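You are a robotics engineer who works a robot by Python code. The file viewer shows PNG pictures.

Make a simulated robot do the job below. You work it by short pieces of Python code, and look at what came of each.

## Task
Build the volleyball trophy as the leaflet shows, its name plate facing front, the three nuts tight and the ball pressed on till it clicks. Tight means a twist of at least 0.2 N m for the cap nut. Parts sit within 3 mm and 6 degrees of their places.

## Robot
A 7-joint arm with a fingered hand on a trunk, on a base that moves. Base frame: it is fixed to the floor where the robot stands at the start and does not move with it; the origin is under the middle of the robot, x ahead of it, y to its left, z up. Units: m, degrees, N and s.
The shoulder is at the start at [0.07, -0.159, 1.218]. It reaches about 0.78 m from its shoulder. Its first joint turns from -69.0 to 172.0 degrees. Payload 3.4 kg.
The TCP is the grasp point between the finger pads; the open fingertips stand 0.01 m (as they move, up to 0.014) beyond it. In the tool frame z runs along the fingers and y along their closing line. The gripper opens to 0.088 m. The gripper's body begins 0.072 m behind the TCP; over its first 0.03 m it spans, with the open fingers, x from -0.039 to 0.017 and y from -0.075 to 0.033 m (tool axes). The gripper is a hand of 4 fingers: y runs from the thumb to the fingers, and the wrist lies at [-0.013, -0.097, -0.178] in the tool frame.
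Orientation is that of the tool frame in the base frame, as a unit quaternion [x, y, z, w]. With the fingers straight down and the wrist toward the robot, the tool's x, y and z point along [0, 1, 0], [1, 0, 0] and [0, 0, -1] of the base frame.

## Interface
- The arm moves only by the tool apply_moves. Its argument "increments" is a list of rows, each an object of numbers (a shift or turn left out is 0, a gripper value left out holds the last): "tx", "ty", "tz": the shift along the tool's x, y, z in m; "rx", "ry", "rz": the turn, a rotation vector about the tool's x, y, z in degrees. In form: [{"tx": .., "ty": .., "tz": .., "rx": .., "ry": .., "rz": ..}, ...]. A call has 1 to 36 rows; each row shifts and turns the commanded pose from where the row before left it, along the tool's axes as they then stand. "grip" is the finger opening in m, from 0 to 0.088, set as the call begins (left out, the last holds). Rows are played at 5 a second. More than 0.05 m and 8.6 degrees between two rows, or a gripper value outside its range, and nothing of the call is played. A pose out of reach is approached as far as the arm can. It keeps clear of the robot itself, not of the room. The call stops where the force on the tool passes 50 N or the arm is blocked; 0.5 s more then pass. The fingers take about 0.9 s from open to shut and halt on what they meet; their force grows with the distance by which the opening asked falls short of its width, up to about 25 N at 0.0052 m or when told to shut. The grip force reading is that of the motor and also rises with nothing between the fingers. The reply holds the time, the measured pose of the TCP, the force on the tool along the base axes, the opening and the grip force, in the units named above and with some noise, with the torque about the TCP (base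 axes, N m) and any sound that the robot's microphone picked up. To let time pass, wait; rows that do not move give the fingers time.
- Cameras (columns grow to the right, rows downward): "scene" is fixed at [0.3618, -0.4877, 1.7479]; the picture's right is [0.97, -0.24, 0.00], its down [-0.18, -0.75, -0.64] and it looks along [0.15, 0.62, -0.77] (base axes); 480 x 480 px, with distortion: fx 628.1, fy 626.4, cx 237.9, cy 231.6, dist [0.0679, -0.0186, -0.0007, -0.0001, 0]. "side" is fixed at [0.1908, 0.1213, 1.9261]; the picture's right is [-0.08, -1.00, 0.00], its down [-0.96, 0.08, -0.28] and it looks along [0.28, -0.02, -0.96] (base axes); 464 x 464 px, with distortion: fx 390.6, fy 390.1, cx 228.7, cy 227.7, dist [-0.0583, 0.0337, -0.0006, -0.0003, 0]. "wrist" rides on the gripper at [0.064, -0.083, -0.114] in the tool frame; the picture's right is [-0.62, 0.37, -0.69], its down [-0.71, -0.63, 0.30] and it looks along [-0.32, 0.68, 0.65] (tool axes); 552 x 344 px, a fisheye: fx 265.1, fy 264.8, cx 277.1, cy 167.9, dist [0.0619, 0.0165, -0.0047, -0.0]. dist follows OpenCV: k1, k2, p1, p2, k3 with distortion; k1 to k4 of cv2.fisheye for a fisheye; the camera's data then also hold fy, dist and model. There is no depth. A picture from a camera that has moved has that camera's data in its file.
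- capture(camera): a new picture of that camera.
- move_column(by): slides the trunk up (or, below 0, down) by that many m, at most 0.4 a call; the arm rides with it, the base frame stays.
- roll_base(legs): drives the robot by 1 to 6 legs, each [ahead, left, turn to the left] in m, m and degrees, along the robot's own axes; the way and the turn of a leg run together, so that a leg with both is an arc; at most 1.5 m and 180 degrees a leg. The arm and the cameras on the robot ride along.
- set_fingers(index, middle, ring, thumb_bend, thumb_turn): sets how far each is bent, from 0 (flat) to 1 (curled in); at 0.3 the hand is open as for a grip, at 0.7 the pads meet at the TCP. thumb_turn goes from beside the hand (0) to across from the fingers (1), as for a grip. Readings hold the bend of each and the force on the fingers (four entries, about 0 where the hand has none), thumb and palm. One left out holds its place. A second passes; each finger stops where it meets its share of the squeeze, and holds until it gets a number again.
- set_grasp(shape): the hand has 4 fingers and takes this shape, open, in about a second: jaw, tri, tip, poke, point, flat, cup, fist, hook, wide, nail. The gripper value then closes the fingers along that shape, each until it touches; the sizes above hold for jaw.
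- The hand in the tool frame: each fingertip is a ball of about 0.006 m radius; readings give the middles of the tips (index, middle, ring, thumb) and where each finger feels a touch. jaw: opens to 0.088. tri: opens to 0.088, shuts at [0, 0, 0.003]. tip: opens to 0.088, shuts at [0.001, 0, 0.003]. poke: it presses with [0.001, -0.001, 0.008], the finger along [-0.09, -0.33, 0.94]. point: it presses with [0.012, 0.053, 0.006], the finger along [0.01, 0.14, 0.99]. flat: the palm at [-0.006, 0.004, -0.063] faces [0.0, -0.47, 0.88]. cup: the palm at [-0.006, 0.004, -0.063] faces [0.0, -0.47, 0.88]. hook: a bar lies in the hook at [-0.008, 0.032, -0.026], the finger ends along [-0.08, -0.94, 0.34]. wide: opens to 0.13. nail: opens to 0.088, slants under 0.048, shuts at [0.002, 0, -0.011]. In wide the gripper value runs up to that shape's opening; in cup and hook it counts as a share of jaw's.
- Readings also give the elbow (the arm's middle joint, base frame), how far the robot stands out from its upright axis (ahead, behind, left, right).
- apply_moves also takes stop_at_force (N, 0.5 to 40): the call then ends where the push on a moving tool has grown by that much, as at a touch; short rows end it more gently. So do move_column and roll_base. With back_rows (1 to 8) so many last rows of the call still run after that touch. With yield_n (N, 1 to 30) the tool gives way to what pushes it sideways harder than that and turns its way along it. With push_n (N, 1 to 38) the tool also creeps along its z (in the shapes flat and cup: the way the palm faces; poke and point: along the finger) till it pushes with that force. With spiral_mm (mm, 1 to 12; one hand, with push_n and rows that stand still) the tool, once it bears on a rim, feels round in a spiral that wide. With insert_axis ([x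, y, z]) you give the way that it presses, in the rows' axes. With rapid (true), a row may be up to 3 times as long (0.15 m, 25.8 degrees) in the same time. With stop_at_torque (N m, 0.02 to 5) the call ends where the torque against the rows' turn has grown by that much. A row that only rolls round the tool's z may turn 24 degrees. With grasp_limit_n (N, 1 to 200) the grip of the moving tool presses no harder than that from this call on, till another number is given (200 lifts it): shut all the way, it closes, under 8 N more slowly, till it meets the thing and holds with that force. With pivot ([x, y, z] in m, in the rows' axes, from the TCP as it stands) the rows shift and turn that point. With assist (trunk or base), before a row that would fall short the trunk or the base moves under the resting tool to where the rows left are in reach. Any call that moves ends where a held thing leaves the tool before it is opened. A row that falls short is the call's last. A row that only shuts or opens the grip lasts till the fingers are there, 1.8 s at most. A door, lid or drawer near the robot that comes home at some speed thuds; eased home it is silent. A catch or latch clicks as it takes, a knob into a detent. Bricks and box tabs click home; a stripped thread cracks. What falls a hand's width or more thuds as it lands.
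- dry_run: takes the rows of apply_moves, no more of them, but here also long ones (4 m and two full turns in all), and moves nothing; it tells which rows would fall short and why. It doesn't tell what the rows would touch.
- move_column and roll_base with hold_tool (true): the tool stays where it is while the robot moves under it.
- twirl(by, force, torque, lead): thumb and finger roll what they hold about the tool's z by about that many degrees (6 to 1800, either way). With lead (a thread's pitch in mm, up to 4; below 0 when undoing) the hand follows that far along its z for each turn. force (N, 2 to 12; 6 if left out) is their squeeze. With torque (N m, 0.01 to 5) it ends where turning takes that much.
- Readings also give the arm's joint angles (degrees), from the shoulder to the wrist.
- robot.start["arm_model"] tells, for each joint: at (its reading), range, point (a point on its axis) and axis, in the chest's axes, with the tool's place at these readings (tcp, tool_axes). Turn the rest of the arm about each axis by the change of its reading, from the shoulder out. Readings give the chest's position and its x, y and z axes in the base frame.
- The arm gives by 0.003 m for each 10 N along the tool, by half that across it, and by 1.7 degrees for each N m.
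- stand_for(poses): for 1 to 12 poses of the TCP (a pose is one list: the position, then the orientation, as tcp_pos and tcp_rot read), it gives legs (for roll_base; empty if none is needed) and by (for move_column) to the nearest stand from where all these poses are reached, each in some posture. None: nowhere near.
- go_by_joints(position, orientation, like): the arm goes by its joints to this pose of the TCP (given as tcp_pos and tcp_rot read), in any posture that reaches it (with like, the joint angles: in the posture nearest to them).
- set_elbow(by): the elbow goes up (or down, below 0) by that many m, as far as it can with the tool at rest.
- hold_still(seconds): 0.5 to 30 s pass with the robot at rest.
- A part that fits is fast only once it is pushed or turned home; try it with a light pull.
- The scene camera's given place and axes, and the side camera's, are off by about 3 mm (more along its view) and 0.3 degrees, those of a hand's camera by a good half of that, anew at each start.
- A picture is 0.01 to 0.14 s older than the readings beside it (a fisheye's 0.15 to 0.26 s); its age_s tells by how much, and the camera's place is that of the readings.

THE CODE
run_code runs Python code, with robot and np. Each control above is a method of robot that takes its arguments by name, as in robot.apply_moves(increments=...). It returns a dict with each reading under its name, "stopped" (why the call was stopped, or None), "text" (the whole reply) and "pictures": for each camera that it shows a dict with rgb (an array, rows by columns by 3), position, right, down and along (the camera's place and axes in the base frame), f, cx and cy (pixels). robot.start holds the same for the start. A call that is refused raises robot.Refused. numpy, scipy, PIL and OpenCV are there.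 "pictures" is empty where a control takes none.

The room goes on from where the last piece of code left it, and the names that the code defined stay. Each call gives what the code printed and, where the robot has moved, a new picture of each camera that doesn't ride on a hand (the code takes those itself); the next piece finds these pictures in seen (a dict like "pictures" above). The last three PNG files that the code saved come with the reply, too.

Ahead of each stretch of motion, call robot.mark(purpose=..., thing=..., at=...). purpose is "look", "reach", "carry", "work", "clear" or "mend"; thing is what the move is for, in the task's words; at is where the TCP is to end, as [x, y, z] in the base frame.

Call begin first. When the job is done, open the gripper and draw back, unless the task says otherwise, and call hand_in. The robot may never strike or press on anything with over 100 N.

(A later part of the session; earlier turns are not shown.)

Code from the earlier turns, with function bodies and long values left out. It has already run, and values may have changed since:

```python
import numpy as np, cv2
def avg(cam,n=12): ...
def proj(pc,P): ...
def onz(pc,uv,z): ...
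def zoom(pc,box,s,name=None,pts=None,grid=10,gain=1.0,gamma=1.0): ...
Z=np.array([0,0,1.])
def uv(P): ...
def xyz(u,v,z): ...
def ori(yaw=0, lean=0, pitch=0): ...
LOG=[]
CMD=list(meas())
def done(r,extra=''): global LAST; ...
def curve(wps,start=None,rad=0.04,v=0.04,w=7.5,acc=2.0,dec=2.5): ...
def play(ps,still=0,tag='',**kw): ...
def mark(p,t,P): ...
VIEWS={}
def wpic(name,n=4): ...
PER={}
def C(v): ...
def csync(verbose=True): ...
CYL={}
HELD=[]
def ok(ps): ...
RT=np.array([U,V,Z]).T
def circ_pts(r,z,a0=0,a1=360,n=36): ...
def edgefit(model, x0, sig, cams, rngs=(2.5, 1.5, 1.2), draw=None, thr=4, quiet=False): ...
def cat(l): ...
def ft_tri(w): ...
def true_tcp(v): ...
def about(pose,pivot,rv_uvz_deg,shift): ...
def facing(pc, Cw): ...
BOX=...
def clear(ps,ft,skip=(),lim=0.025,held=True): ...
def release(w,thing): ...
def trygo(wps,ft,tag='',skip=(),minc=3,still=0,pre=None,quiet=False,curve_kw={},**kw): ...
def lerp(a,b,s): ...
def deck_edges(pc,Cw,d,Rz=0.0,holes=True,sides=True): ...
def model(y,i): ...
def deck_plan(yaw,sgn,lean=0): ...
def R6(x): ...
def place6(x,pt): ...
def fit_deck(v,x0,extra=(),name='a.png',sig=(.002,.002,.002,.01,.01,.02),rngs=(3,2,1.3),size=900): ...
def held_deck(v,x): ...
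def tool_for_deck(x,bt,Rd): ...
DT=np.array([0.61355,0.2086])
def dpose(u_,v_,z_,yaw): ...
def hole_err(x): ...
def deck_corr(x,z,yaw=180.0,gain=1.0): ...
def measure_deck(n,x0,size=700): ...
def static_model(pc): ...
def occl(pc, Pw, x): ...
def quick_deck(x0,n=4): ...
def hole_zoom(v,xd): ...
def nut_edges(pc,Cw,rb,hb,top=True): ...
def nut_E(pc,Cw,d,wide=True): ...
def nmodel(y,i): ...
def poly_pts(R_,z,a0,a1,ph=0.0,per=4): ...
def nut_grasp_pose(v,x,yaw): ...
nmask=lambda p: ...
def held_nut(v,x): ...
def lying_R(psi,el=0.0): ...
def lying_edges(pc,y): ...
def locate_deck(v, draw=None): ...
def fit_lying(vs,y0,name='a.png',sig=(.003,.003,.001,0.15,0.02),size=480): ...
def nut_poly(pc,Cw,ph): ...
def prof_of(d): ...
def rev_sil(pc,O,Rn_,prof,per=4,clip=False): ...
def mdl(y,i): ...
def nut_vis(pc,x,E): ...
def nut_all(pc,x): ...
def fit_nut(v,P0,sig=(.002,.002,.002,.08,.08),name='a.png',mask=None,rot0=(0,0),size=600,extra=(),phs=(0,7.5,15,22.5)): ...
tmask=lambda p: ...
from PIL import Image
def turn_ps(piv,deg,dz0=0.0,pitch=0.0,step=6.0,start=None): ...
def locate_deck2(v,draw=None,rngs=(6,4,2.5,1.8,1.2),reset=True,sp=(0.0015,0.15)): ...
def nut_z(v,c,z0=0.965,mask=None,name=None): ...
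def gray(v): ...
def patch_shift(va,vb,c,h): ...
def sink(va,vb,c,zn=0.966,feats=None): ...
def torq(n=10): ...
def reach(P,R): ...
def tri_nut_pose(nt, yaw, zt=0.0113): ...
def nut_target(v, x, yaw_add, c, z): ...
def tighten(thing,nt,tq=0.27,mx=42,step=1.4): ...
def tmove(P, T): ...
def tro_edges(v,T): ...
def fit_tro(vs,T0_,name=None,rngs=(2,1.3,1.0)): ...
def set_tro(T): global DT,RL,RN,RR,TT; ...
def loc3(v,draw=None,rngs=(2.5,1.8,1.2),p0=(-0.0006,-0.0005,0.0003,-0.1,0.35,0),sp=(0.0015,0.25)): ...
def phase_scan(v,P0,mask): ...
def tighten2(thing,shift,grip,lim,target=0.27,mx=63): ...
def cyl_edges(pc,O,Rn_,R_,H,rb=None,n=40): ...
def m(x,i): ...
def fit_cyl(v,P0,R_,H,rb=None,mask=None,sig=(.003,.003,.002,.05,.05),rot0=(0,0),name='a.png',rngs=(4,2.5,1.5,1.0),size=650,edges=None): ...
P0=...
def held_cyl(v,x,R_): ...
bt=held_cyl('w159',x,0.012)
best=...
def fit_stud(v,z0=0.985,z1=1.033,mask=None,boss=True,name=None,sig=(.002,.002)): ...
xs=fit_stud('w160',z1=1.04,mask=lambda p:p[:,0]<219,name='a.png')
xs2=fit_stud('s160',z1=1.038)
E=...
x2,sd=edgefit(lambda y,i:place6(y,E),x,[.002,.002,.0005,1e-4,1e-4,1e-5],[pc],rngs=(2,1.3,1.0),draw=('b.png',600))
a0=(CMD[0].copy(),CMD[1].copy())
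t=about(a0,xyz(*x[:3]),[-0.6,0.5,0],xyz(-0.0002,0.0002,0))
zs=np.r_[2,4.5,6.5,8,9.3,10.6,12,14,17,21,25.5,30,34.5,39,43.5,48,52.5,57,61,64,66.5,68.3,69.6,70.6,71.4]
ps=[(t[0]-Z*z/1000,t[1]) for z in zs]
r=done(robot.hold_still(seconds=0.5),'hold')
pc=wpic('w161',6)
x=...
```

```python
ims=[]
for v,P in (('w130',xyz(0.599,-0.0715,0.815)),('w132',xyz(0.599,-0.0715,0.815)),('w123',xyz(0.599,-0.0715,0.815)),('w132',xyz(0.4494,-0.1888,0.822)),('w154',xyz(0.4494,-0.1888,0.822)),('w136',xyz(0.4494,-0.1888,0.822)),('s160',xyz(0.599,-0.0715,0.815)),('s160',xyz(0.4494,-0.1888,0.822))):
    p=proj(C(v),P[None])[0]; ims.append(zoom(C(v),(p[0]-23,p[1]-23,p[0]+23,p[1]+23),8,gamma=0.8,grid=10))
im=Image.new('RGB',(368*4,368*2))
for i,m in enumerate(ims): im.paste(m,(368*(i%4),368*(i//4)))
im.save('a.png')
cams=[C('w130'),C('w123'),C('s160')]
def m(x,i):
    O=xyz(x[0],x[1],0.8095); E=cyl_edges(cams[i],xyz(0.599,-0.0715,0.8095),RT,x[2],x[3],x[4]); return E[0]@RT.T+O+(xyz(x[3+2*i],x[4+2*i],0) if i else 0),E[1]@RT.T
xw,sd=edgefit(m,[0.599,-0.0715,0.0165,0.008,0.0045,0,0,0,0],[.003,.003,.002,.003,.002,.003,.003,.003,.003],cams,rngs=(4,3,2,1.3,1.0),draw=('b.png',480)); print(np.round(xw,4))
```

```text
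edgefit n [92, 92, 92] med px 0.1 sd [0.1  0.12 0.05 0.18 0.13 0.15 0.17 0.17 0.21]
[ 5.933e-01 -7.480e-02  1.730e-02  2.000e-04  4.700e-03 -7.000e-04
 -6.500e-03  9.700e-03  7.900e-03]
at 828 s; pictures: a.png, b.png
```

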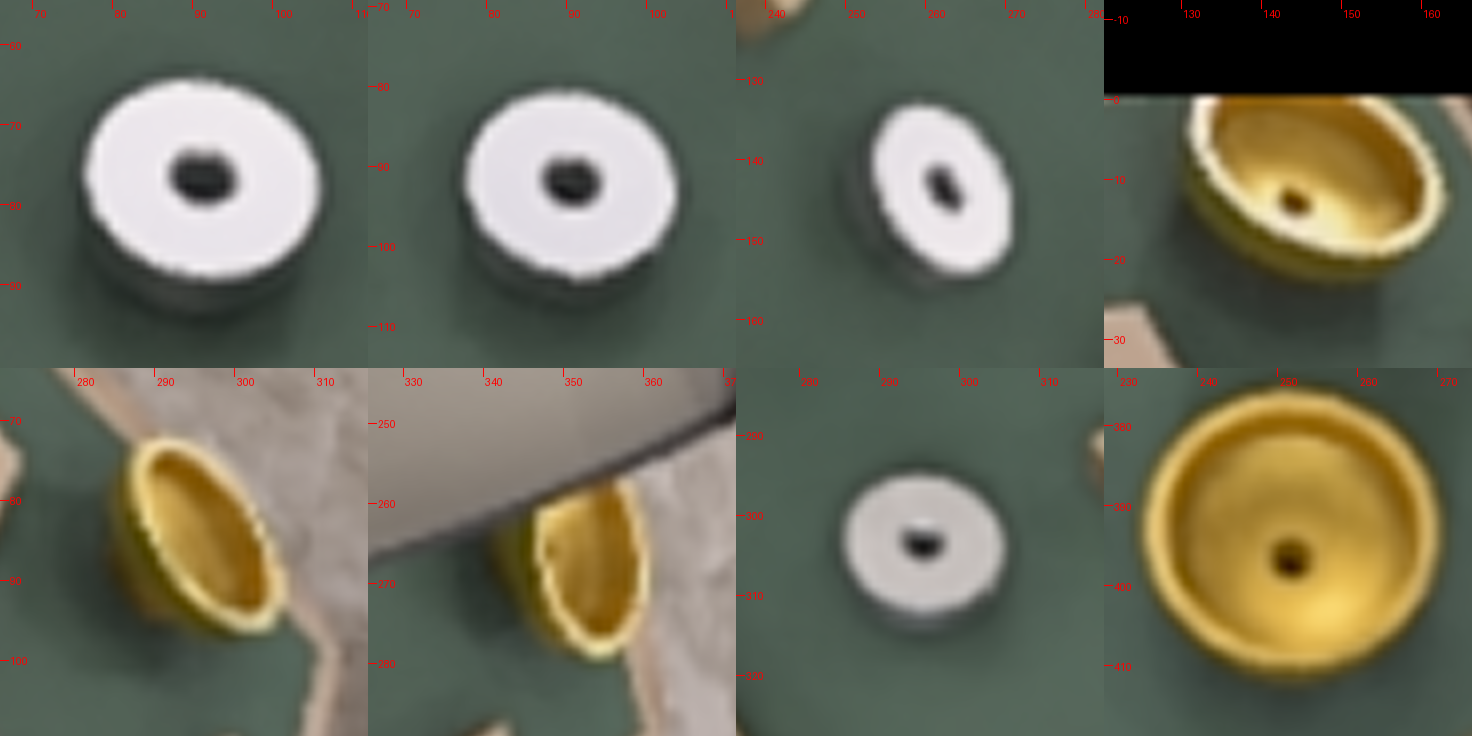

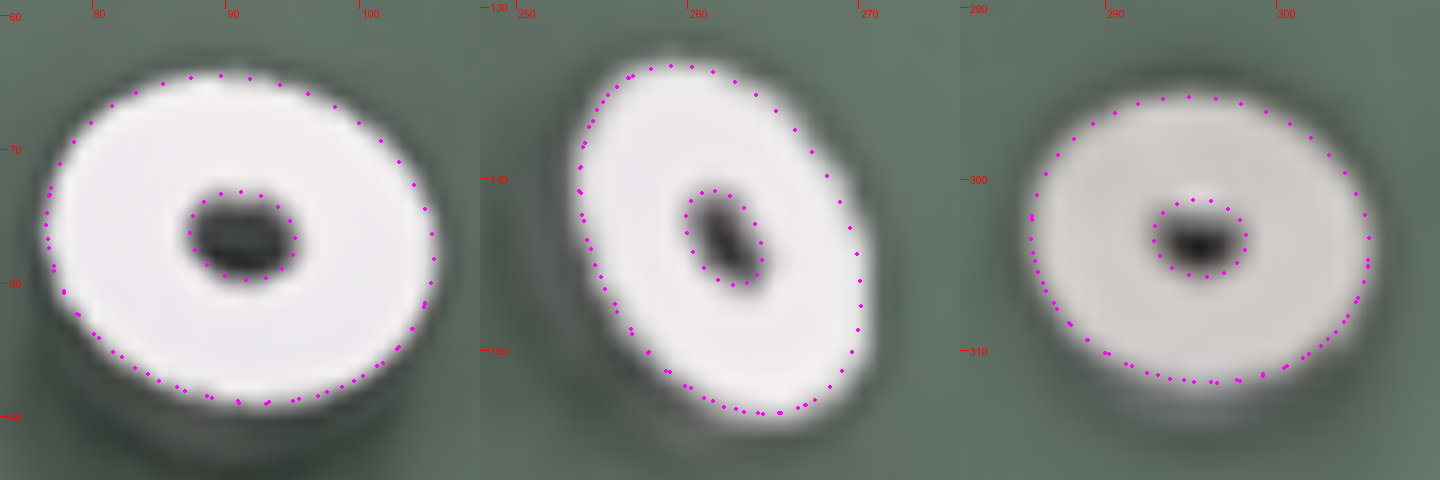

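```python
VIEWS['d160']=avg('side',10)
vs=['w130','w132','w123','s160','d160']; cams=[C(v) for v in vs]
def m(x,i):
    E=cat([circ_pts(x[3],0,0,360,40),circ_pts(x[4],0,0,360,12)]); return E[0]@RT.T+xyz(*x[:3]),E[1]@RT.T
xw,sd=edgefit(m,[0.599,-0.0715,0.8185,0.0168,0.0045],[.003,.003,.004,.002,.001],cams,rngs=(3,2,1.3),draw=('a.png',290)); print(np.round(xw,4))
vs=['w154','w149','w132','s160','d160']; cams=[C(v) for v in vs]
def m(x,i):
    E=cat([circ_pts(x[3],0,0,360,40),circ_pts(x[4],0,0,360,40)]); return E[0]@RT.T+xyz(*x[:3]),E[1]@RT.T
xc,sd=edgefit(m,[0.4494,-0.1888,0.831,0.027,0.0235],[.003,.003,.004,.002,.002],cams,rngs=(2,1.5,1.2),draw=('b.png',290)); print(np.round(xc,4))
print(uv(onz(C('s160'),(250.2,396.6),0.8145)),uv(onz(C('s160'),(250.2,396.6),0.82)))
```

```text
edgefit n [52, 52, 46, 23, 22] med px 0.25 sd [0.15 0.21 0.32 0.07 0.11]
[ 0.599  -0.0673  0.8225  0.0166  0.0046]
edgefit n [75, 42, 37, 75, 71] med px 0.22 sd [0.07 0.09 0.13 0.07 0.08]
[ 0.4503 -0.1883  0.8313  0.0282  0.0247]
[ 0.44903824 -0.18620246  0.8145    ] [ 0.44777898 -0.18839824  0.82      ]
at 828 s; pictures: a.png, b.png
```

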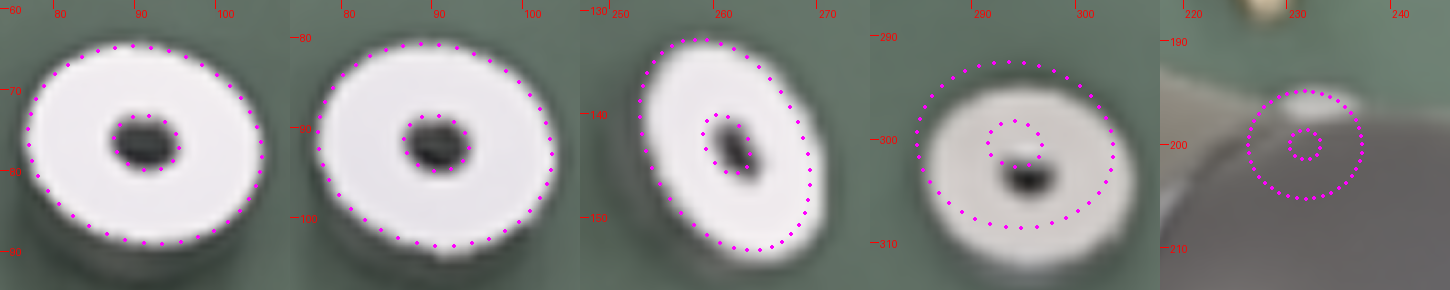

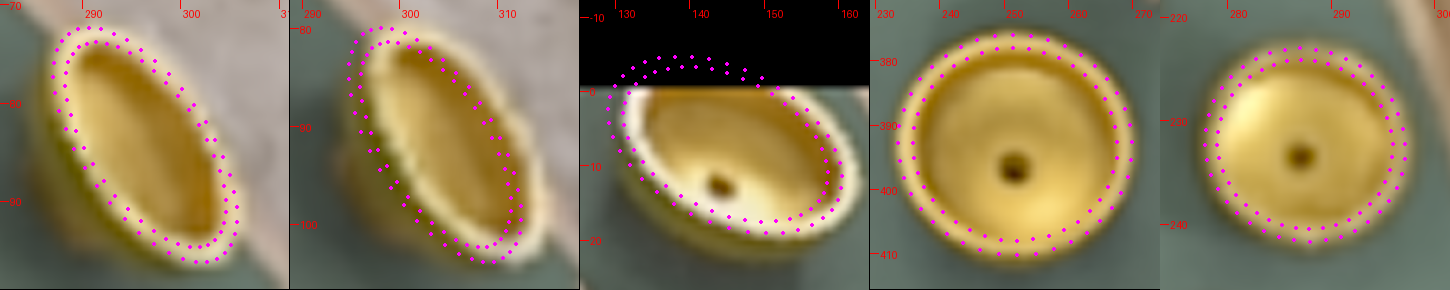

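```python
HELD[:]=[]; WS=np.array([0.599,-0.0705])
CYL['spacer2']=(xyz(*DT,0)[:2],0.012,0.9775,1.009); CYL['washer']=(xyz(*WS,0)[:2],0.017,0.81,0.82)
BOX['bars']=(0.645,0.78,-0.185,-0.06,0.81,0.8235)
P0=CMD[0].copy(); best=None
for yw in (0,10,-10,20):
    wps=[(P0+Z*0.075,CMD[1]),(xyz(0.61,0.05,1.05),ori(yw/2)),(xyz(*WS,0.93),ori(yw)),(xyz(*WS,0.852),ori(yw))]
    ps=curve(wps,rad=[0.018,0.05,0.04],v=0.035); g=ok(ps+[(xyz(*WS,0.835),ori(yw)),(xyz(*WS,0.819),ori(yw))]); print(yw,len(ps),g,clear(ps,ft_tri(0.046),held=False))
    if g[0]: best=wps; break
release(0.046,'blue spacer')
mark('reach','white washer',xyz(*WS,0.82))
r=trygo(best,ft_tri(0.046),'to washer',still=3,curve_kw=dict(rad=[0.018,0.05,0.04],v=0.035))
pc=wpic('w162',8); cams=[C('w162')]
def m(x,i):
    E=cyl_edges(cams[0],xyz(*WS,0.8095),RT,x[2],x[3],x[4]); E=(E[0]-[0,0,x[3]],E[1]); return E[0]@RT.T+xyz(x[0],x[1],x[5]),E[1]@RT.T
def m0(x,i):
    E=cat([circ_pts(x[3],0,0,360,40),circ_pts(x[4],0,0,360,12)]); return E[0]@RT.T+xyz(*x[:3]),E[1]@RT.T
xw,sd=edgefit(m0,[*WS,0.819,0.0166,0.0046],[.003,.003,.002,.0005,.001],cams,rngs=(5,3,2,1.3),draw=('b.png',600)); print(np.round(xw,4))
p=proj(cams[0],xyz(*xw[:3])[None])[0]; zoom(cams[0],(p[0]-45,p[1]-40,p[0]+35,p[1]+40),11,'a.png',gamma=0.6,pts=np.vstack([circ_pts(xw[3],-h,100,200,12)[0]@RT.T+xyz(*xw[:3]) for h in (0.008,0.010,0.012)]))
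VIEWS['s162']=avg('scene',6)
```

```text
0 16 (True, 'every row is in reach') {'acornN': (9.4, 'thumb'), 'spacer2': (11.1, 'thumb'), 'stud': (13.0, 'f2'), 'nutN': (22.5, 'thumb'), 'bars': (23.7, 'f0'), 'boss': (24.7, 'f0'), 'washer': (24.9, 'f0')}
open t 829.7 uvz [0.6188 0.2083 1.    ] err mm [-1.7  1.1  1.2] deg [-0.24 -0.01 -0.08] F [-0.7 -0.7  0.5] T [0.0, 0.0, 0.01] w 0.0446 ff 0.1 [0.0, 0.0, 0.1, 0.0, 0.1, 0.1] q [135.0, 22.9, 38.6, 111.8, -103.0, -42.6, 91.1] stop None ['mean force: [0.86, -0.76, 0.68]', "joints allow a turn about the tool's z of: [150.0, -30.0]"]
to washer 16 (True, 'every row is in reach') {'acornN': (9.4, 'thumb'), 'spacer2': (11.1, 'thumb'), 'stud': (13.0, 'f2'), 'nutN': (22.5, 'thumb'), 'bars': (23.7, 'f0'), 'boss': (24.7, 'f0'), 'washer': (24.9, 'f0')}
to washer t 833.6 uvz [ 0.5981 -0.0702  0.8529] err mm [-0.9  0.3  0.9] deg [ 0.16 -0.02  0.31] F [ 0.4 -0.2 -1. ] T [-0.03, -0.01, 0.0] w 0.0447 ff 0.1 [0.1, 0.1, 0.1, 0.0, 0.0, 0.1] q [124.6, 67.3, 20.5, 104.1, -128.5, -23.5, 63.2] stop None ['mean force: [0.43, 0.0, -0.1]', "joints allow a turn about the tool's z of: [170.0, -10.0]"]
edgefit n [49] med px 0.13 sd [1.14 0.88 1.98 0.23 0.15]
[ 0.5988 -0.0715  0.8196  0.017   0.0043]
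at 834 s; pictures: scene, side, b.png, a.png
```

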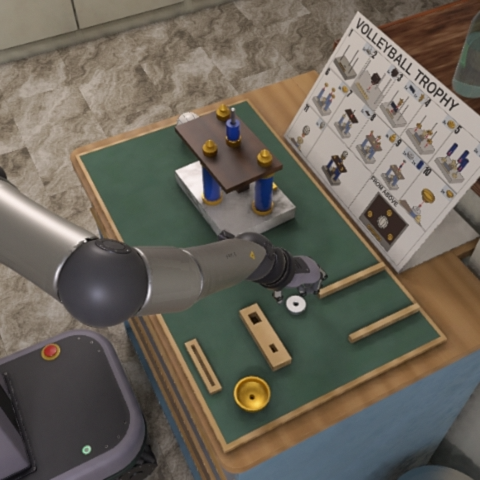

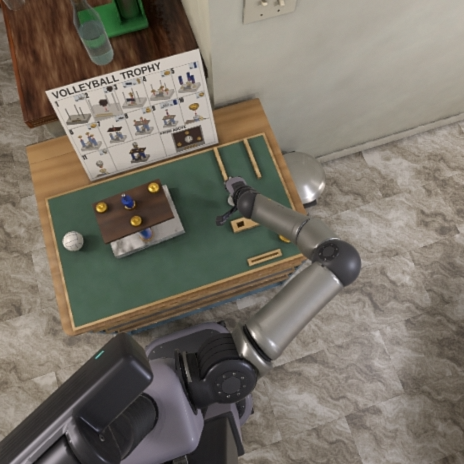

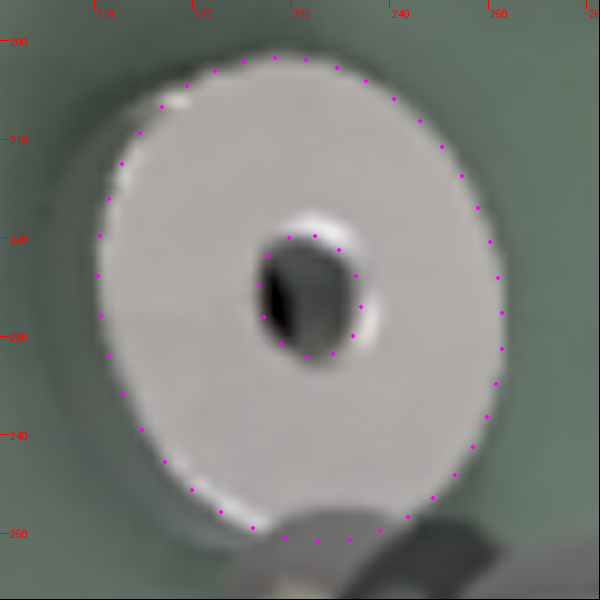

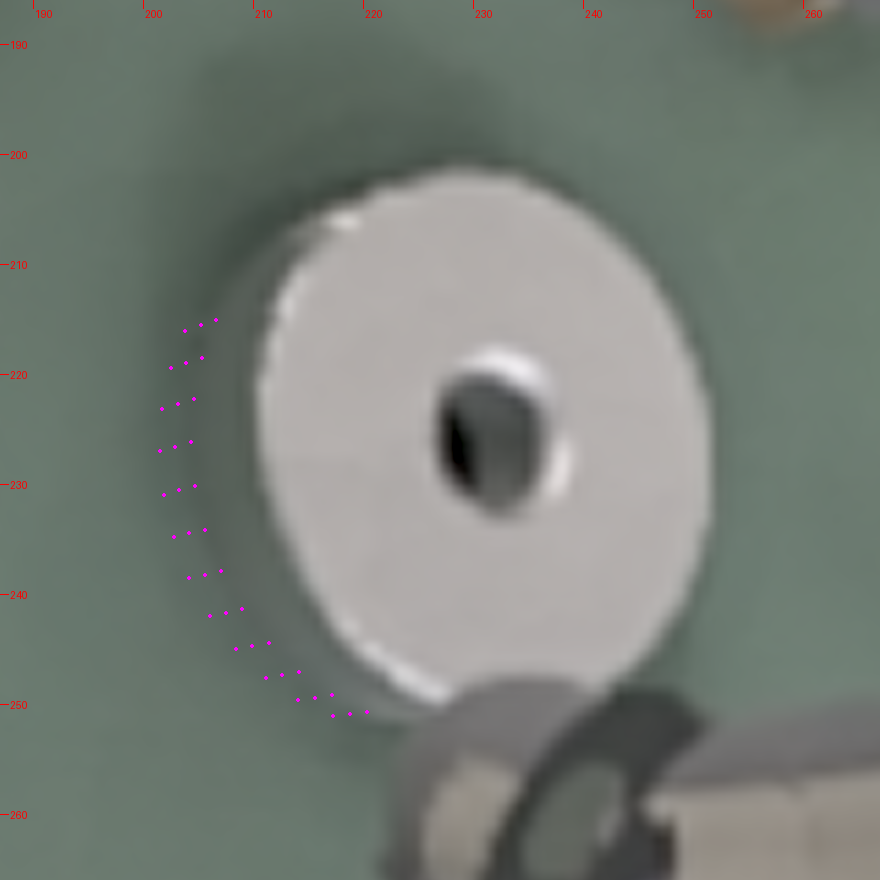

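```python
ft=np.array([r_['fingertips'] for r_ in LOG[-60:] if r_.get('shape')=='tri' and 0.03<r_['gripper_width']<0.047]); print(len(ft)); print(np.round(ft.mean(0),4))
Pw=onz(C('w162'),proj(C('w162'),xyz(*xw[:3])[None])[0],0.8178); Pt,Rt_=true_tcp('w162'); nt=Rt_.T@(Pw-Z*0.008-Pt); print(uv(Pw),nt)
Pn=CMD[0]+CMD[1]@nt; R=ori(0,0,-1.3); t=(Pn-R@np.array([0.0,-0.0003,0.0105]),R); print(uv(t[0]))
a0=(CMD[0].copy(),CMD[1].copy())
ps=[(lerp(a0,t,s)[0]*[0,0,1]+lerp(a0,t,min(1,s*1.8))[0]*[1,1,0],lerp(a0,t,min(1,s*1.5))[1]) for s in (0.1,0.26,0.44,0.62,0.77,0.87,0.93,0.97,1.0)]+[(t[0]-Z*z,t[1]) for z in (0.0006,0.0012,0.0018,0.0024,0.003)]
print(ok(ps),clear(ps,ft_tri(0.046),held=False))
r=play(ps,tag='down',stop_at_force=2.0)
if r['stopped']: csync()
r=done(robot.hold_still(seconds=0.5),'hold'); print(r['fingertips'])
def fit_disc(v,P0,R_=0.0171,H=0.008,rb=0.0043,mask=None,**kw):
    return fit_cyl(v,P0,R_,H,rb,mask=mask,edges=lambda pc,O,Rn_,R_,H,rb:cat([circ_pts(R_,H,0,360,72),circ_pts(rb,H,0,360,16)]),**kw)
pc=wpic('w163',6); x=fit_disc('w163',true_tcp('w163')[0]+true_tcp('w163')[1]@np.array([0,0,0.009]),mask=lambda p:(p[:,1]<241)&(p[:,0]<284),sig=(.003,.003,.002,.005,.005))
```

```text
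11
[[ 0.0074  0.0263  0.0029]
 [-0.0073  0.0267  0.0029]
 [-0.021  -0.0061 -0.0466]
 [-0.0003 -0.0275  0.0021]]
[ 0.59984356 -0.07230841  0.8178    ] [-0.00321043  0.0028976   0.04267917]
[ 0.60195931 -0.07371043  0.81982493]
(True, 'every row is in reach') {'bars': (1.1, 'f0'), 'washer': (3.4, 'thumb'), 'holder': (24.5, 'thumb')}
down t 836.7 uvz [ 0.6008 -0.0732  0.8205] err mm [-1.1  0.5  3.7] deg [0.2  0.3  0.31] F [-0.1  0.   3.9] T [-0.02, 0.05, 0.0] w 0.0452 ff 0.0 [0.0, 0.6, 0.1, 0.0, 3.5, 0.0] q [112.5, 67.0, 28.0, 99.8, -138.6, -20.8, 71.3] stop stopped in row 12: the force on the tool changed by as much as was asked; the commanded pose now lies on the row's line, as far along as the tool got ['touch: [-, [-0.0051, 0.0443, -0.003], -, [0.003, -0.0325, 0.011]]', "joints allow a turn about the tool's z of: [170.0, -130.0]", "stopped in row 12: the force on the tool changed by as much as was asked; the commanded pose now lies on the row's line, as far along as the tool got"]
csync [ 1.  -0.2 -0.4] [-0.27 -0.3  -0.34] 0.0011 20
hold t 837.2 uvz [ 0.6008 -0.0734  0.8205] err mm [-1.1  0.   0.4] deg [0.27 0.3  0.34] F [-0.3  0.8  3. ] T [-0.05, 0.06, 0.0] w 0.0455 ff 0.1 [0.0, 0.5, 0.0, 0.0, 2.6, 0.0] q [112.7, 67.0, 27.8, 99.8, -138.3, -20.7, 71.1] stop None ['mean force: [-0.25, -0.5, 3.61]', 'touch: [-, [-0.0039, 0.0436, -0.0033], -, [0.0045, -0.0331, 0.0106]]']
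[[0.0078, 0.0272, 0.0032], [-0.007, 0.0297, 0.0032], [-0.0205, -0.0062, -0.0466], [0.0005, -0.0286, 0.0026]]
w163 cyl [ 0.6005 -0.0722  0.8101] tilt [ 0.1 -0.1] in tool [ 0.0003 -0.001   0.0095] sd [0.35 0.23 0.43] [0.25 0.26]
at 837 s; pictures: scene, side, a.png
```

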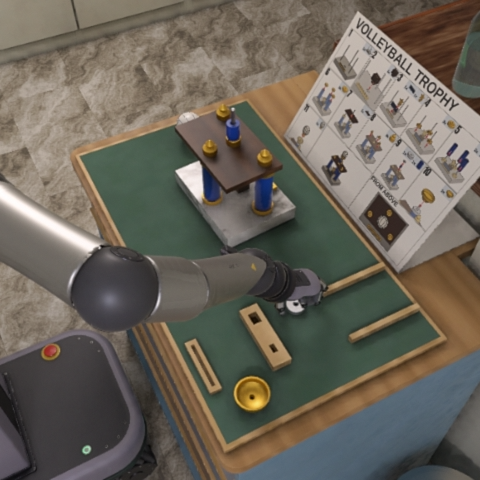

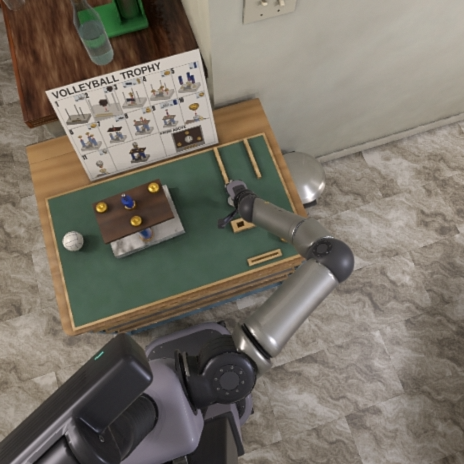

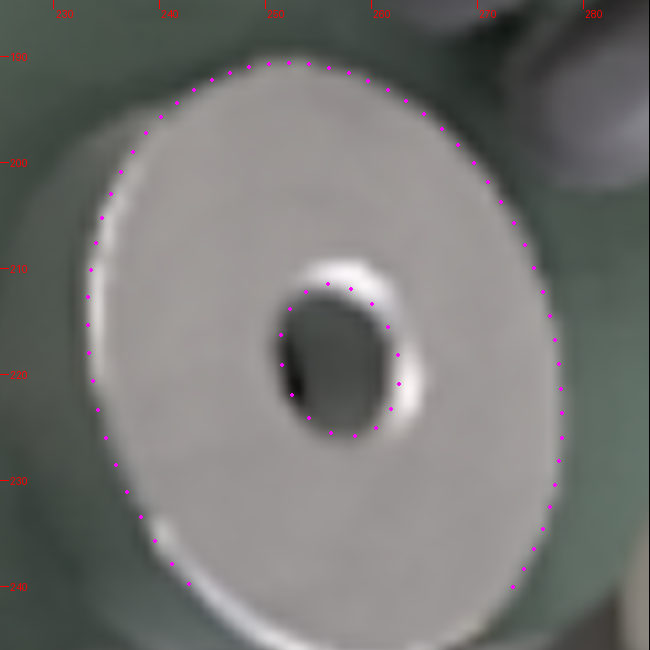

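```python
r=play([(CMD[0].copy(),CMD[1])],tag='shut',grip=0.0,grasp_limit_n=6,still=7); print(r['fingertips'])
P0=CMD[0].copy()
if r['gripper_width']>0.02:
    mark('carry','white washer',xyz(*DT,1.02))
    r=play([(P0+Z*z,CMD[1]) for z in (0.001,0.003,0.006,0.008)],tag='lift',still=3); print(r['fingertips'])
pc=wpic('w164',6); x=fit_disc('w164',true_tcp('w164')[0]+true_tcp('w164')[1]@np.array([0,0,0.0097]),mask=lambda p:(p[:,1]<235)&(p[:,0]<284),sig=(.003,.003,.002,.1,.1))
```

```text
shut t 839.4 uvz [ 0.6004 -0.0735  0.8205] err mm [-1.4 -0.1  0.4] deg [0.27 0.3  0.34] F [-1.4  0.2  2.6] T [0.02, 0.04, -0.02] w 0.0242 ff 5.6 [2.9, 2.2, 0.1, 0.0, 7.7, 0.1] q [112.7, 67.0, 27.8, 99.8, -138.3, -20.7, 71.1] stop None ['mean force: [-0.93, -0.16, 2.79]', 'touch: [[0.0068, 0.0133, 0.0032], [-0.0042, 0.0124, 0.0028], -, [0.0012, -0.0211, 0.0053]]', "joints allow a turn about the tool's z of: [170.0, -130.0]"]
[[0.0069, 0.0158, 0.0023], [-0.0071, 0.0149, 0.0032], [-0.021, -0.0066, -0.0521], [-0.0001, -0.0221, 0.0032]]
lift t 841.0 uvz [ 0.6013 -0.0743  0.827 ] err mm [-0.6 -0.9 -1.1] deg [0.25 0.13 0.34] F [0.4 0.1 0.3] T [0.04, -0.01, 0.01] w 0.0242 ff 3.9 [2.9, 1.8, 0.1, 0.0, 4.4, 0.0] q [115.1, 67.5, 26.5, 100.8, -136.7, -21.2, 69.4] stop None ['mean force: [0.33, 0.04, -0.32]', 'touch: [[0.0072, 0.0134, 0.0033], [-0.0041, 0.0123, 0.0029], -, [0.0, -0.0179, 0.0025]]', "joints allow a turn about the tool's z of: [170.0, -140.0]"]
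[[0.0086, 0.0166, 0.0027], [-0.007, 0.0156, 0.0035], [-0.0207, -0.0037, -0.054], [-0.0002, -0.022, 0.0029]]
w164 cyl [ 0.5997 -0.0731  0.8161] tilt [-2.2 -0.8] in tool [ 0.0009 -0.0011  0.0107] sd [0.58 0.38 0.69] [0.56 0.62]
at 841 s; pictures: scene, side, a.png
```

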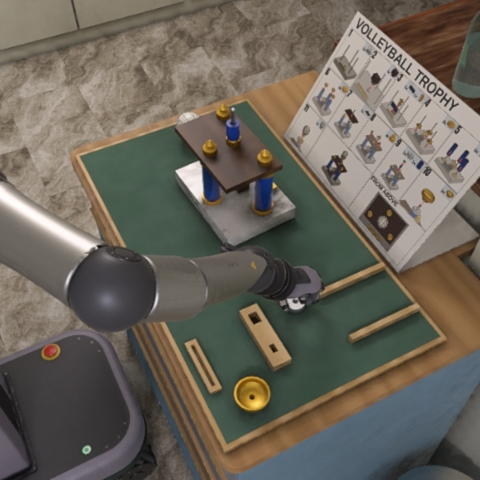

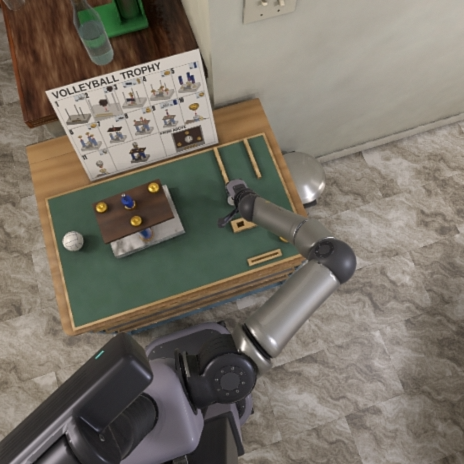

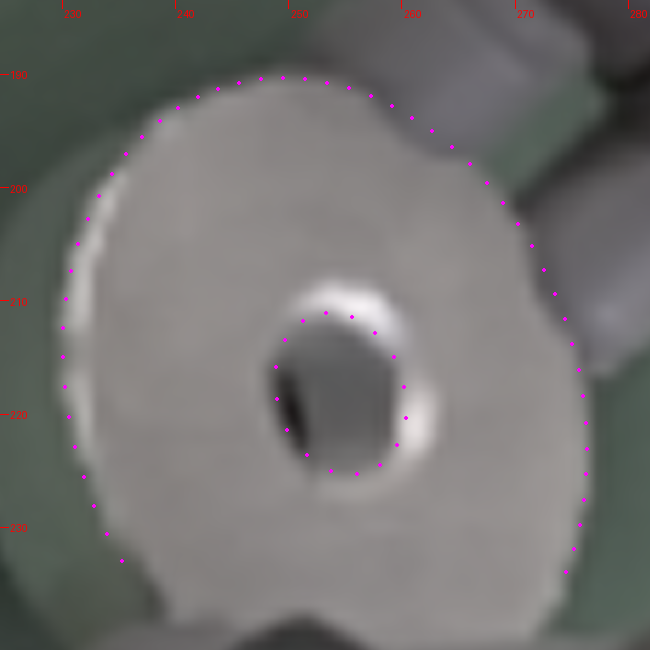

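```python
r=done(robot.hold_still(seconds=1.5),'hold'); print(r['fingertips'])
pc=wpic('w165',6); print(patch_shift('w164','w165',(255,218),10))
x=fit_disc('w165',true_tcp('w165')[0]+true_tcp('w165')[1]@np.array([0.0009,-0.001,0.0105]),mask=lambda p:(p[:,1]<235)&(p[:,0]<284),sig=(.003,.003,.002,.1,.1),name=None)
a=zoom(VIEWS['w164'],(205,165,305,275),7,gamma=0.6); b=zoom(VIEWS['w165'],(205,165,305,275),7,gamma=0.6)
im=Image.new('RGB',(a.width*2,a.height)); im.paste(a,(0,0)); im.paste(b,(a.width,0)); im.save('a.png')
VIEWS['s165']=avg('scene',12); p=proj(C('s165'),xyz(*x[:3])[None])[0]; zoom(C('s165'),(p[0]-28,p[1]-28,p[0]+28,p[1]+22),14,'b.png',gamma=0.7)
```

```text
hold t 842.5 uvz [ 0.6012 -0.0742  0.8269] err mm [-0.7 -0.8 -1.2] deg [0.25 0.13 0.34] F [ 0.5 -0.2  0.3] T [0.01, 0.0, 0.02] w 0.0242 ff 4.9 [2.9, 1.8, 0.0, 0.1, 4.5, 0.1] q [115.1, 67.5, 26.6, 100.8, -136.7, -21.2, 69.4] stop None ['mean force: [-0.06, 0.03, -0.19]', 'touch: [[0.0076, 0.0132, 0.0025], [-0.004, 0.0118, 0.0041], -, [-0.0001, -0.0174, 0.0031]]']
[[0.0086, 0.0166, 0.0027], [-0.007, 0.0156, 0.0035], [-0.0207, -0.0037, -0.054], [-0.0002, -0.022, 0.0029]]
(array([0., 0.]), np.float32(1.3204689))
w165 cyl [ 0.5997 -0.0731  0.816 ] tilt [-2.2 -0.7] in tool [ 0.0009 -0.0011  0.0107] sd [0.62 0.41 0.74] [0.6  0.64]
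at 842 s; pictures: scene, side, a.png, b.png
```

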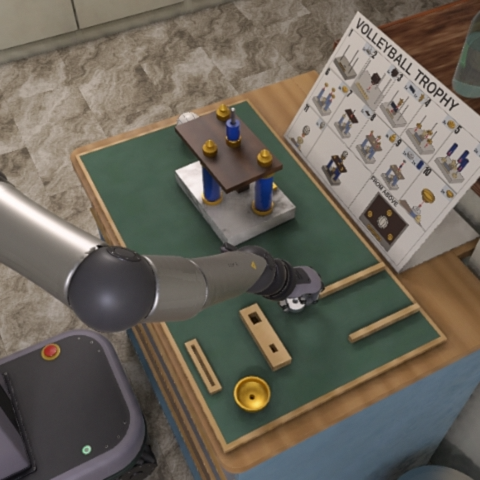

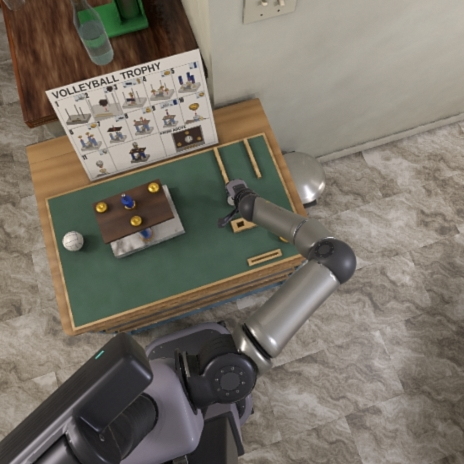

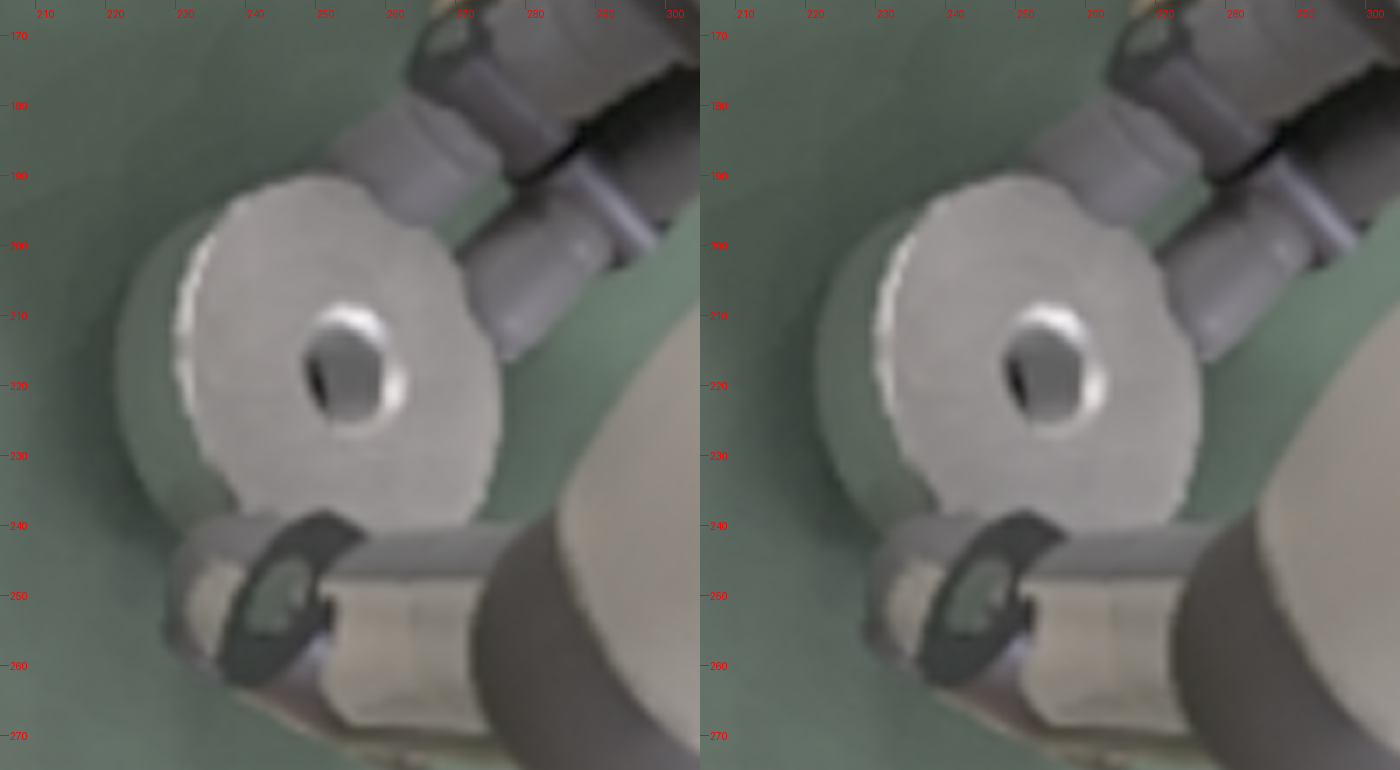

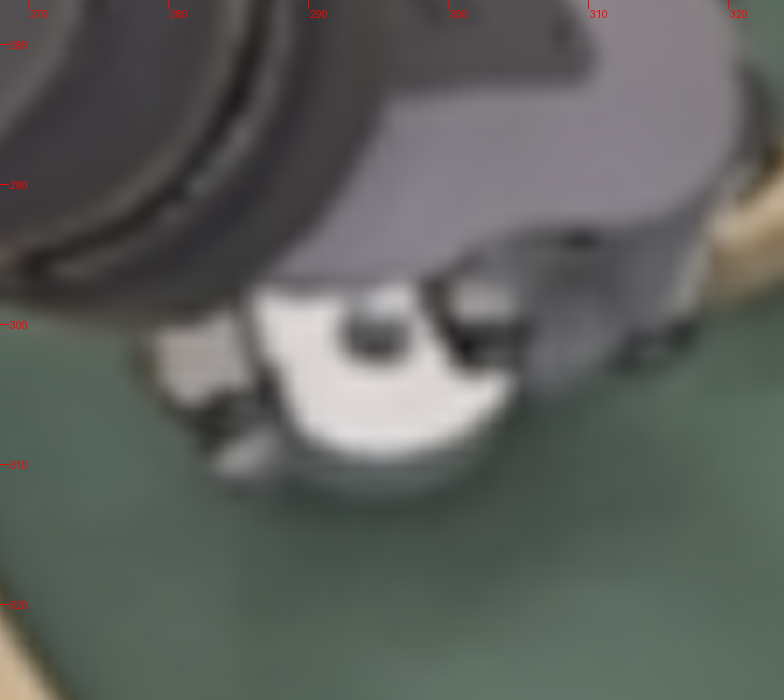

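```python
CYL.pop('washer',None)
bt=held_cyl('w165',x,0.017); x_=x.copy(); x_[3:5]*=0.6
best=None
for ya in (0,-10,10,-20):
    PR,Rr=nut_target('w165',x_,ya,DT,1.0395+0.008)
    wps=[(P0+Z*0.07,CMD[1]),(xyz(0.61,0.06,1.04),lerp(CMD,(PR,Rr),0.6)[1]),(PR+xyz(0,-0.035,0.025),Rr),(PR+Z*0.016,Rr),(PR,Rr)]
    kw=dict(rad=0.04,v=0.024,acc=4,dec=4.5); ps=curve(wps,**kw); g=ok(ps+[(PR-Z*0.02,Rr),(PR-Z*0.04,Rr)]); print(ya,len(ps),g,clear(ps,ft_tri(0.03)))
    if g[0]: best=wps; break
r=trygo(best,ft_tri(0.03),'to stud',still=3,curve_kw=kw); print(r['fingertips'])
pc=wpic('w166',8); loc3('w166',draw='b.png',p0=np.r_[PER['w160'][:3],np.degrees(PER['w160'][3:])]*0.6)
x=fit_disc('w166',true_tcp('w166')[0]+true_tcp('w166')[1]@bt,mask=lambda p:(p[:,1]<235)&(p[:,0]<284)&~((p[:,0]>256)&(p[:,1]<213)&(p[:,0]-p[:,1]>52)),sig=(.003,.003,.002,.1,.1))
```

```text
0 22 (True, 'every row is in reach') {'stud': (8.0, 'held'), 'bars': (13.7, 'f0')}
to stud 22 (True, 'every row is in reach') {'stud': (8.0, 'held'), 'bars': (13.7, 'f0')}
to stud t 847.5 uvz [0.6194 0.2059 1.0578] err mm [-1.9  0.9 -0.4] deg [-0.04  0.09 -0.1 ] F [1.1 0.6 0. ] T [-0.04, -0.01, 0.0] w 0.0235 ff 3.5 [3.0, 1.5, 0.0, 0.1, 4.3, 0.0] q [139.9, 28.1, 43.7, 111.4, -94.2, -47.4, 81.1] stop None ['mean force: [0.21, -0.13, -0.36]', 'touch: [[0.0072, 0.0127, 0.0029], [-0.004, 0.0117, 0.0033], -, [-0.0002, -0.0185, 0.0029]]', "joints allow a turn about the tool's z of: [150.0, -170.0]"]
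[[0.0071, 0.0172, 0.0029], [-0.007, 0.0156, 0.0035], [-0.0207, -0.0041, -0.0531], [-0.0003, -0.0229, 0.003]]
loc3 w166 171 med 0.2 [ 1.2 -0.9  1. ] [-0.2  -0.13  0.11] tcp-cmd [-0.1 -0.5 -0.1]
w166 cyl [0.6201 0.2058 1.047 ] tilt [0.3 2.1] in tool [ 0.001  -0.0011  0.0112] sd [0.64 0.39 0.8 ] [0.64 0.75]
at 848 s; pictures: scene, side, b.png, a.png
```

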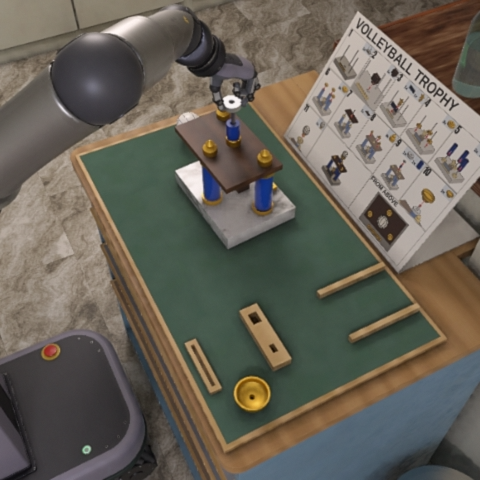

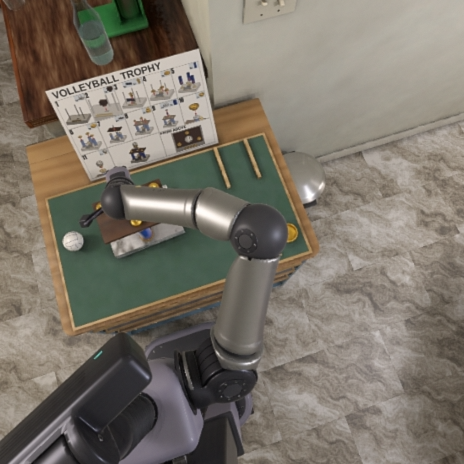

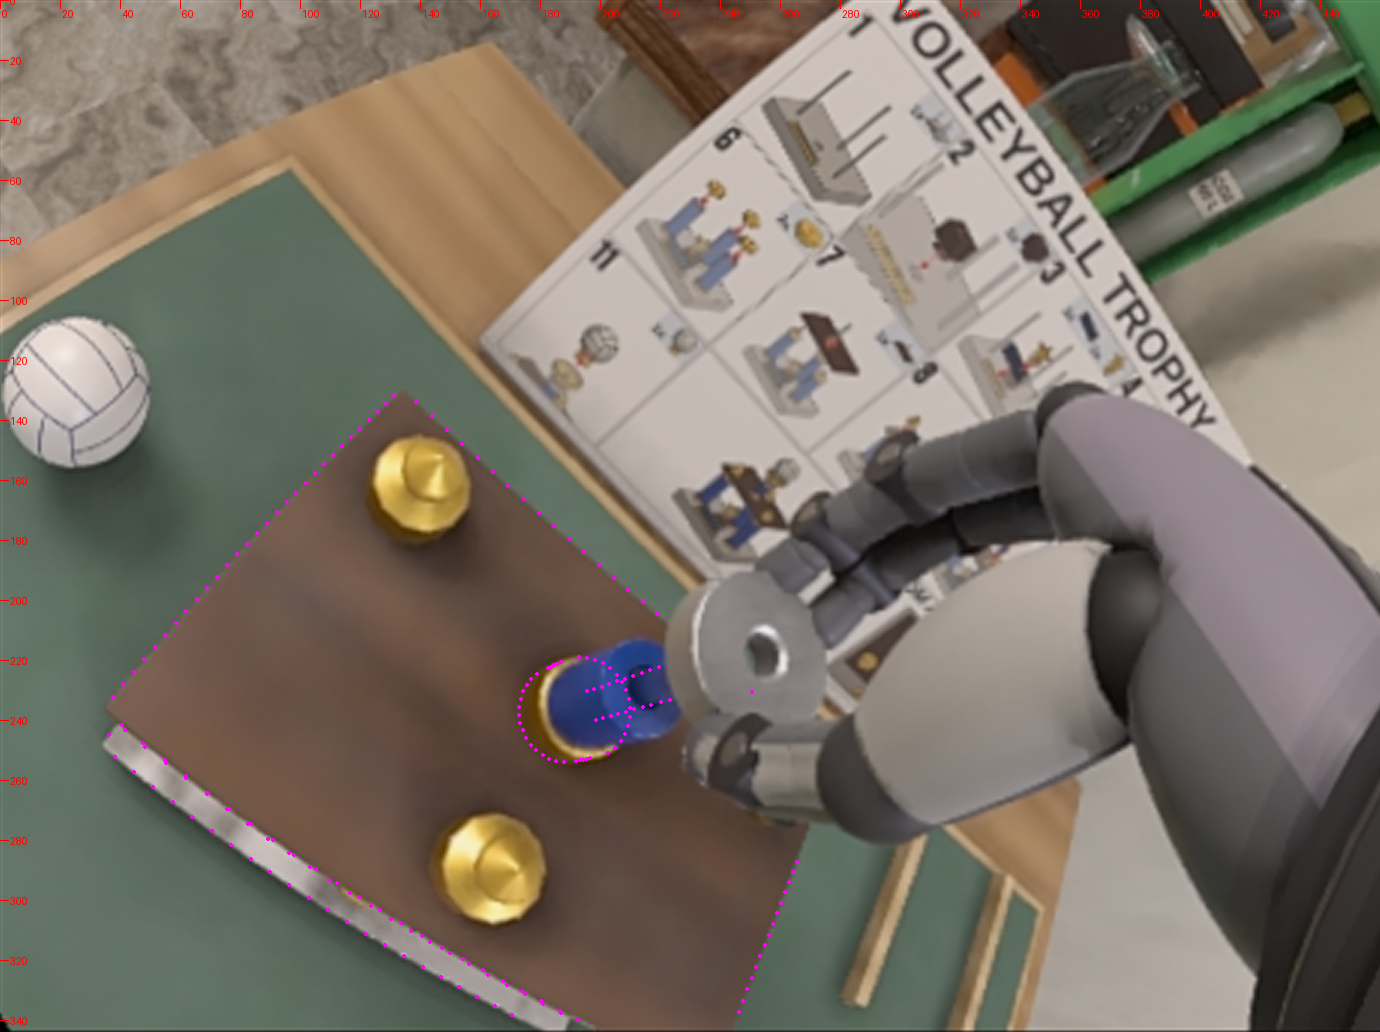

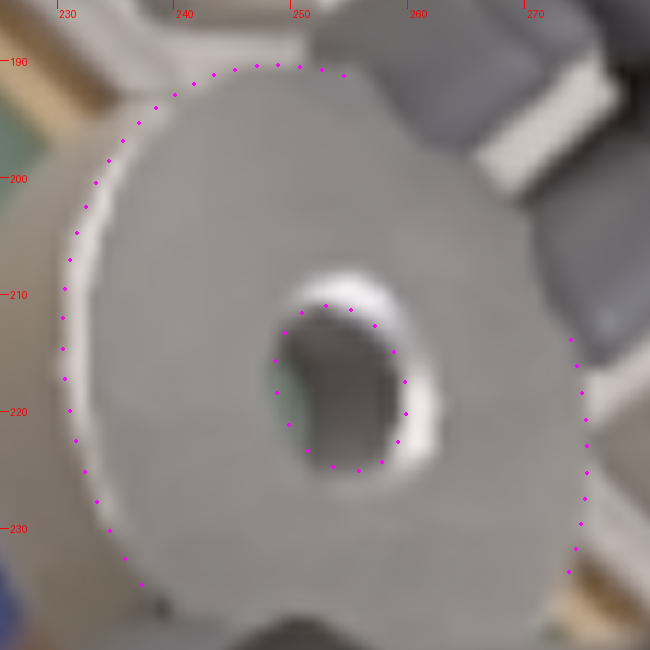

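```python
VIEWS['s166']=avg('scene',16); pc=C('s166')
def scene_axis(v,name=None):
    pc=C(v); az=facing(pc,xyz(*DT,1.0))
    E=cat([rev_sil(pc,xyz(*DT,0),RT,[((0.0119,0.982),(0.0119,1.007))],10),rev_sil(pc,xyz(*DT,0),RT,[((0.0138,0.9645),(0.0138,0.977))],5),circ_pts(0.0119,0.9775,az-60,az+60,10)])
    x,sd=edgefit(lambda x,i:(E[0]@RT.T+xyz(x[0],x[1],0),E[1]@RT.T),DT-[0.0015,0.0005],(.002,.002),[pc],rngs=(2,1.3,1.0),quiet=True,draw=(name,500) if name else None); return x
xs2=scene_axis('s166','b.png'); print(xs2-DT)
E=cat([circ_pts(0.0171,0.008,facing(pc,xyz(*x[:3]))-130,facing(pc,xyz(*x[:3]))+130,40),circ_pts(0.0045,0.008,0,360,16)])
x2,sd=edgefit(lambda y,i:place6(y,E),x-[0.0012,0,0,0,0,0],[.002,.002,.0005,1e-4,1e-4,1e-5],[pc],rngs=(2,1.3,1.0),draw=('a.png',600)); print(np.round(x2[:3],4))
rt=uv(pc['right'])[:2]; print('scene off',np.round((x2[:2]-xs2)*1000,2),'along right',np.round((x2[:2]-xs2)@rt*1000,2),'wrist along right',np.round((x[:2]-DT)@rt*1000,2))
```

```text
[-0.00121839  0.00040686]
edgefit n [49] med px 0.11 sd [0.34 0.58 0.5  0.1  0.1  0.01]
[0.6175 0.2089 1.047 ]
scene off [-1.58  2.31] along right -2.47 wrist along right -0.01
at 848 s; pictures: b.png, a.png
```

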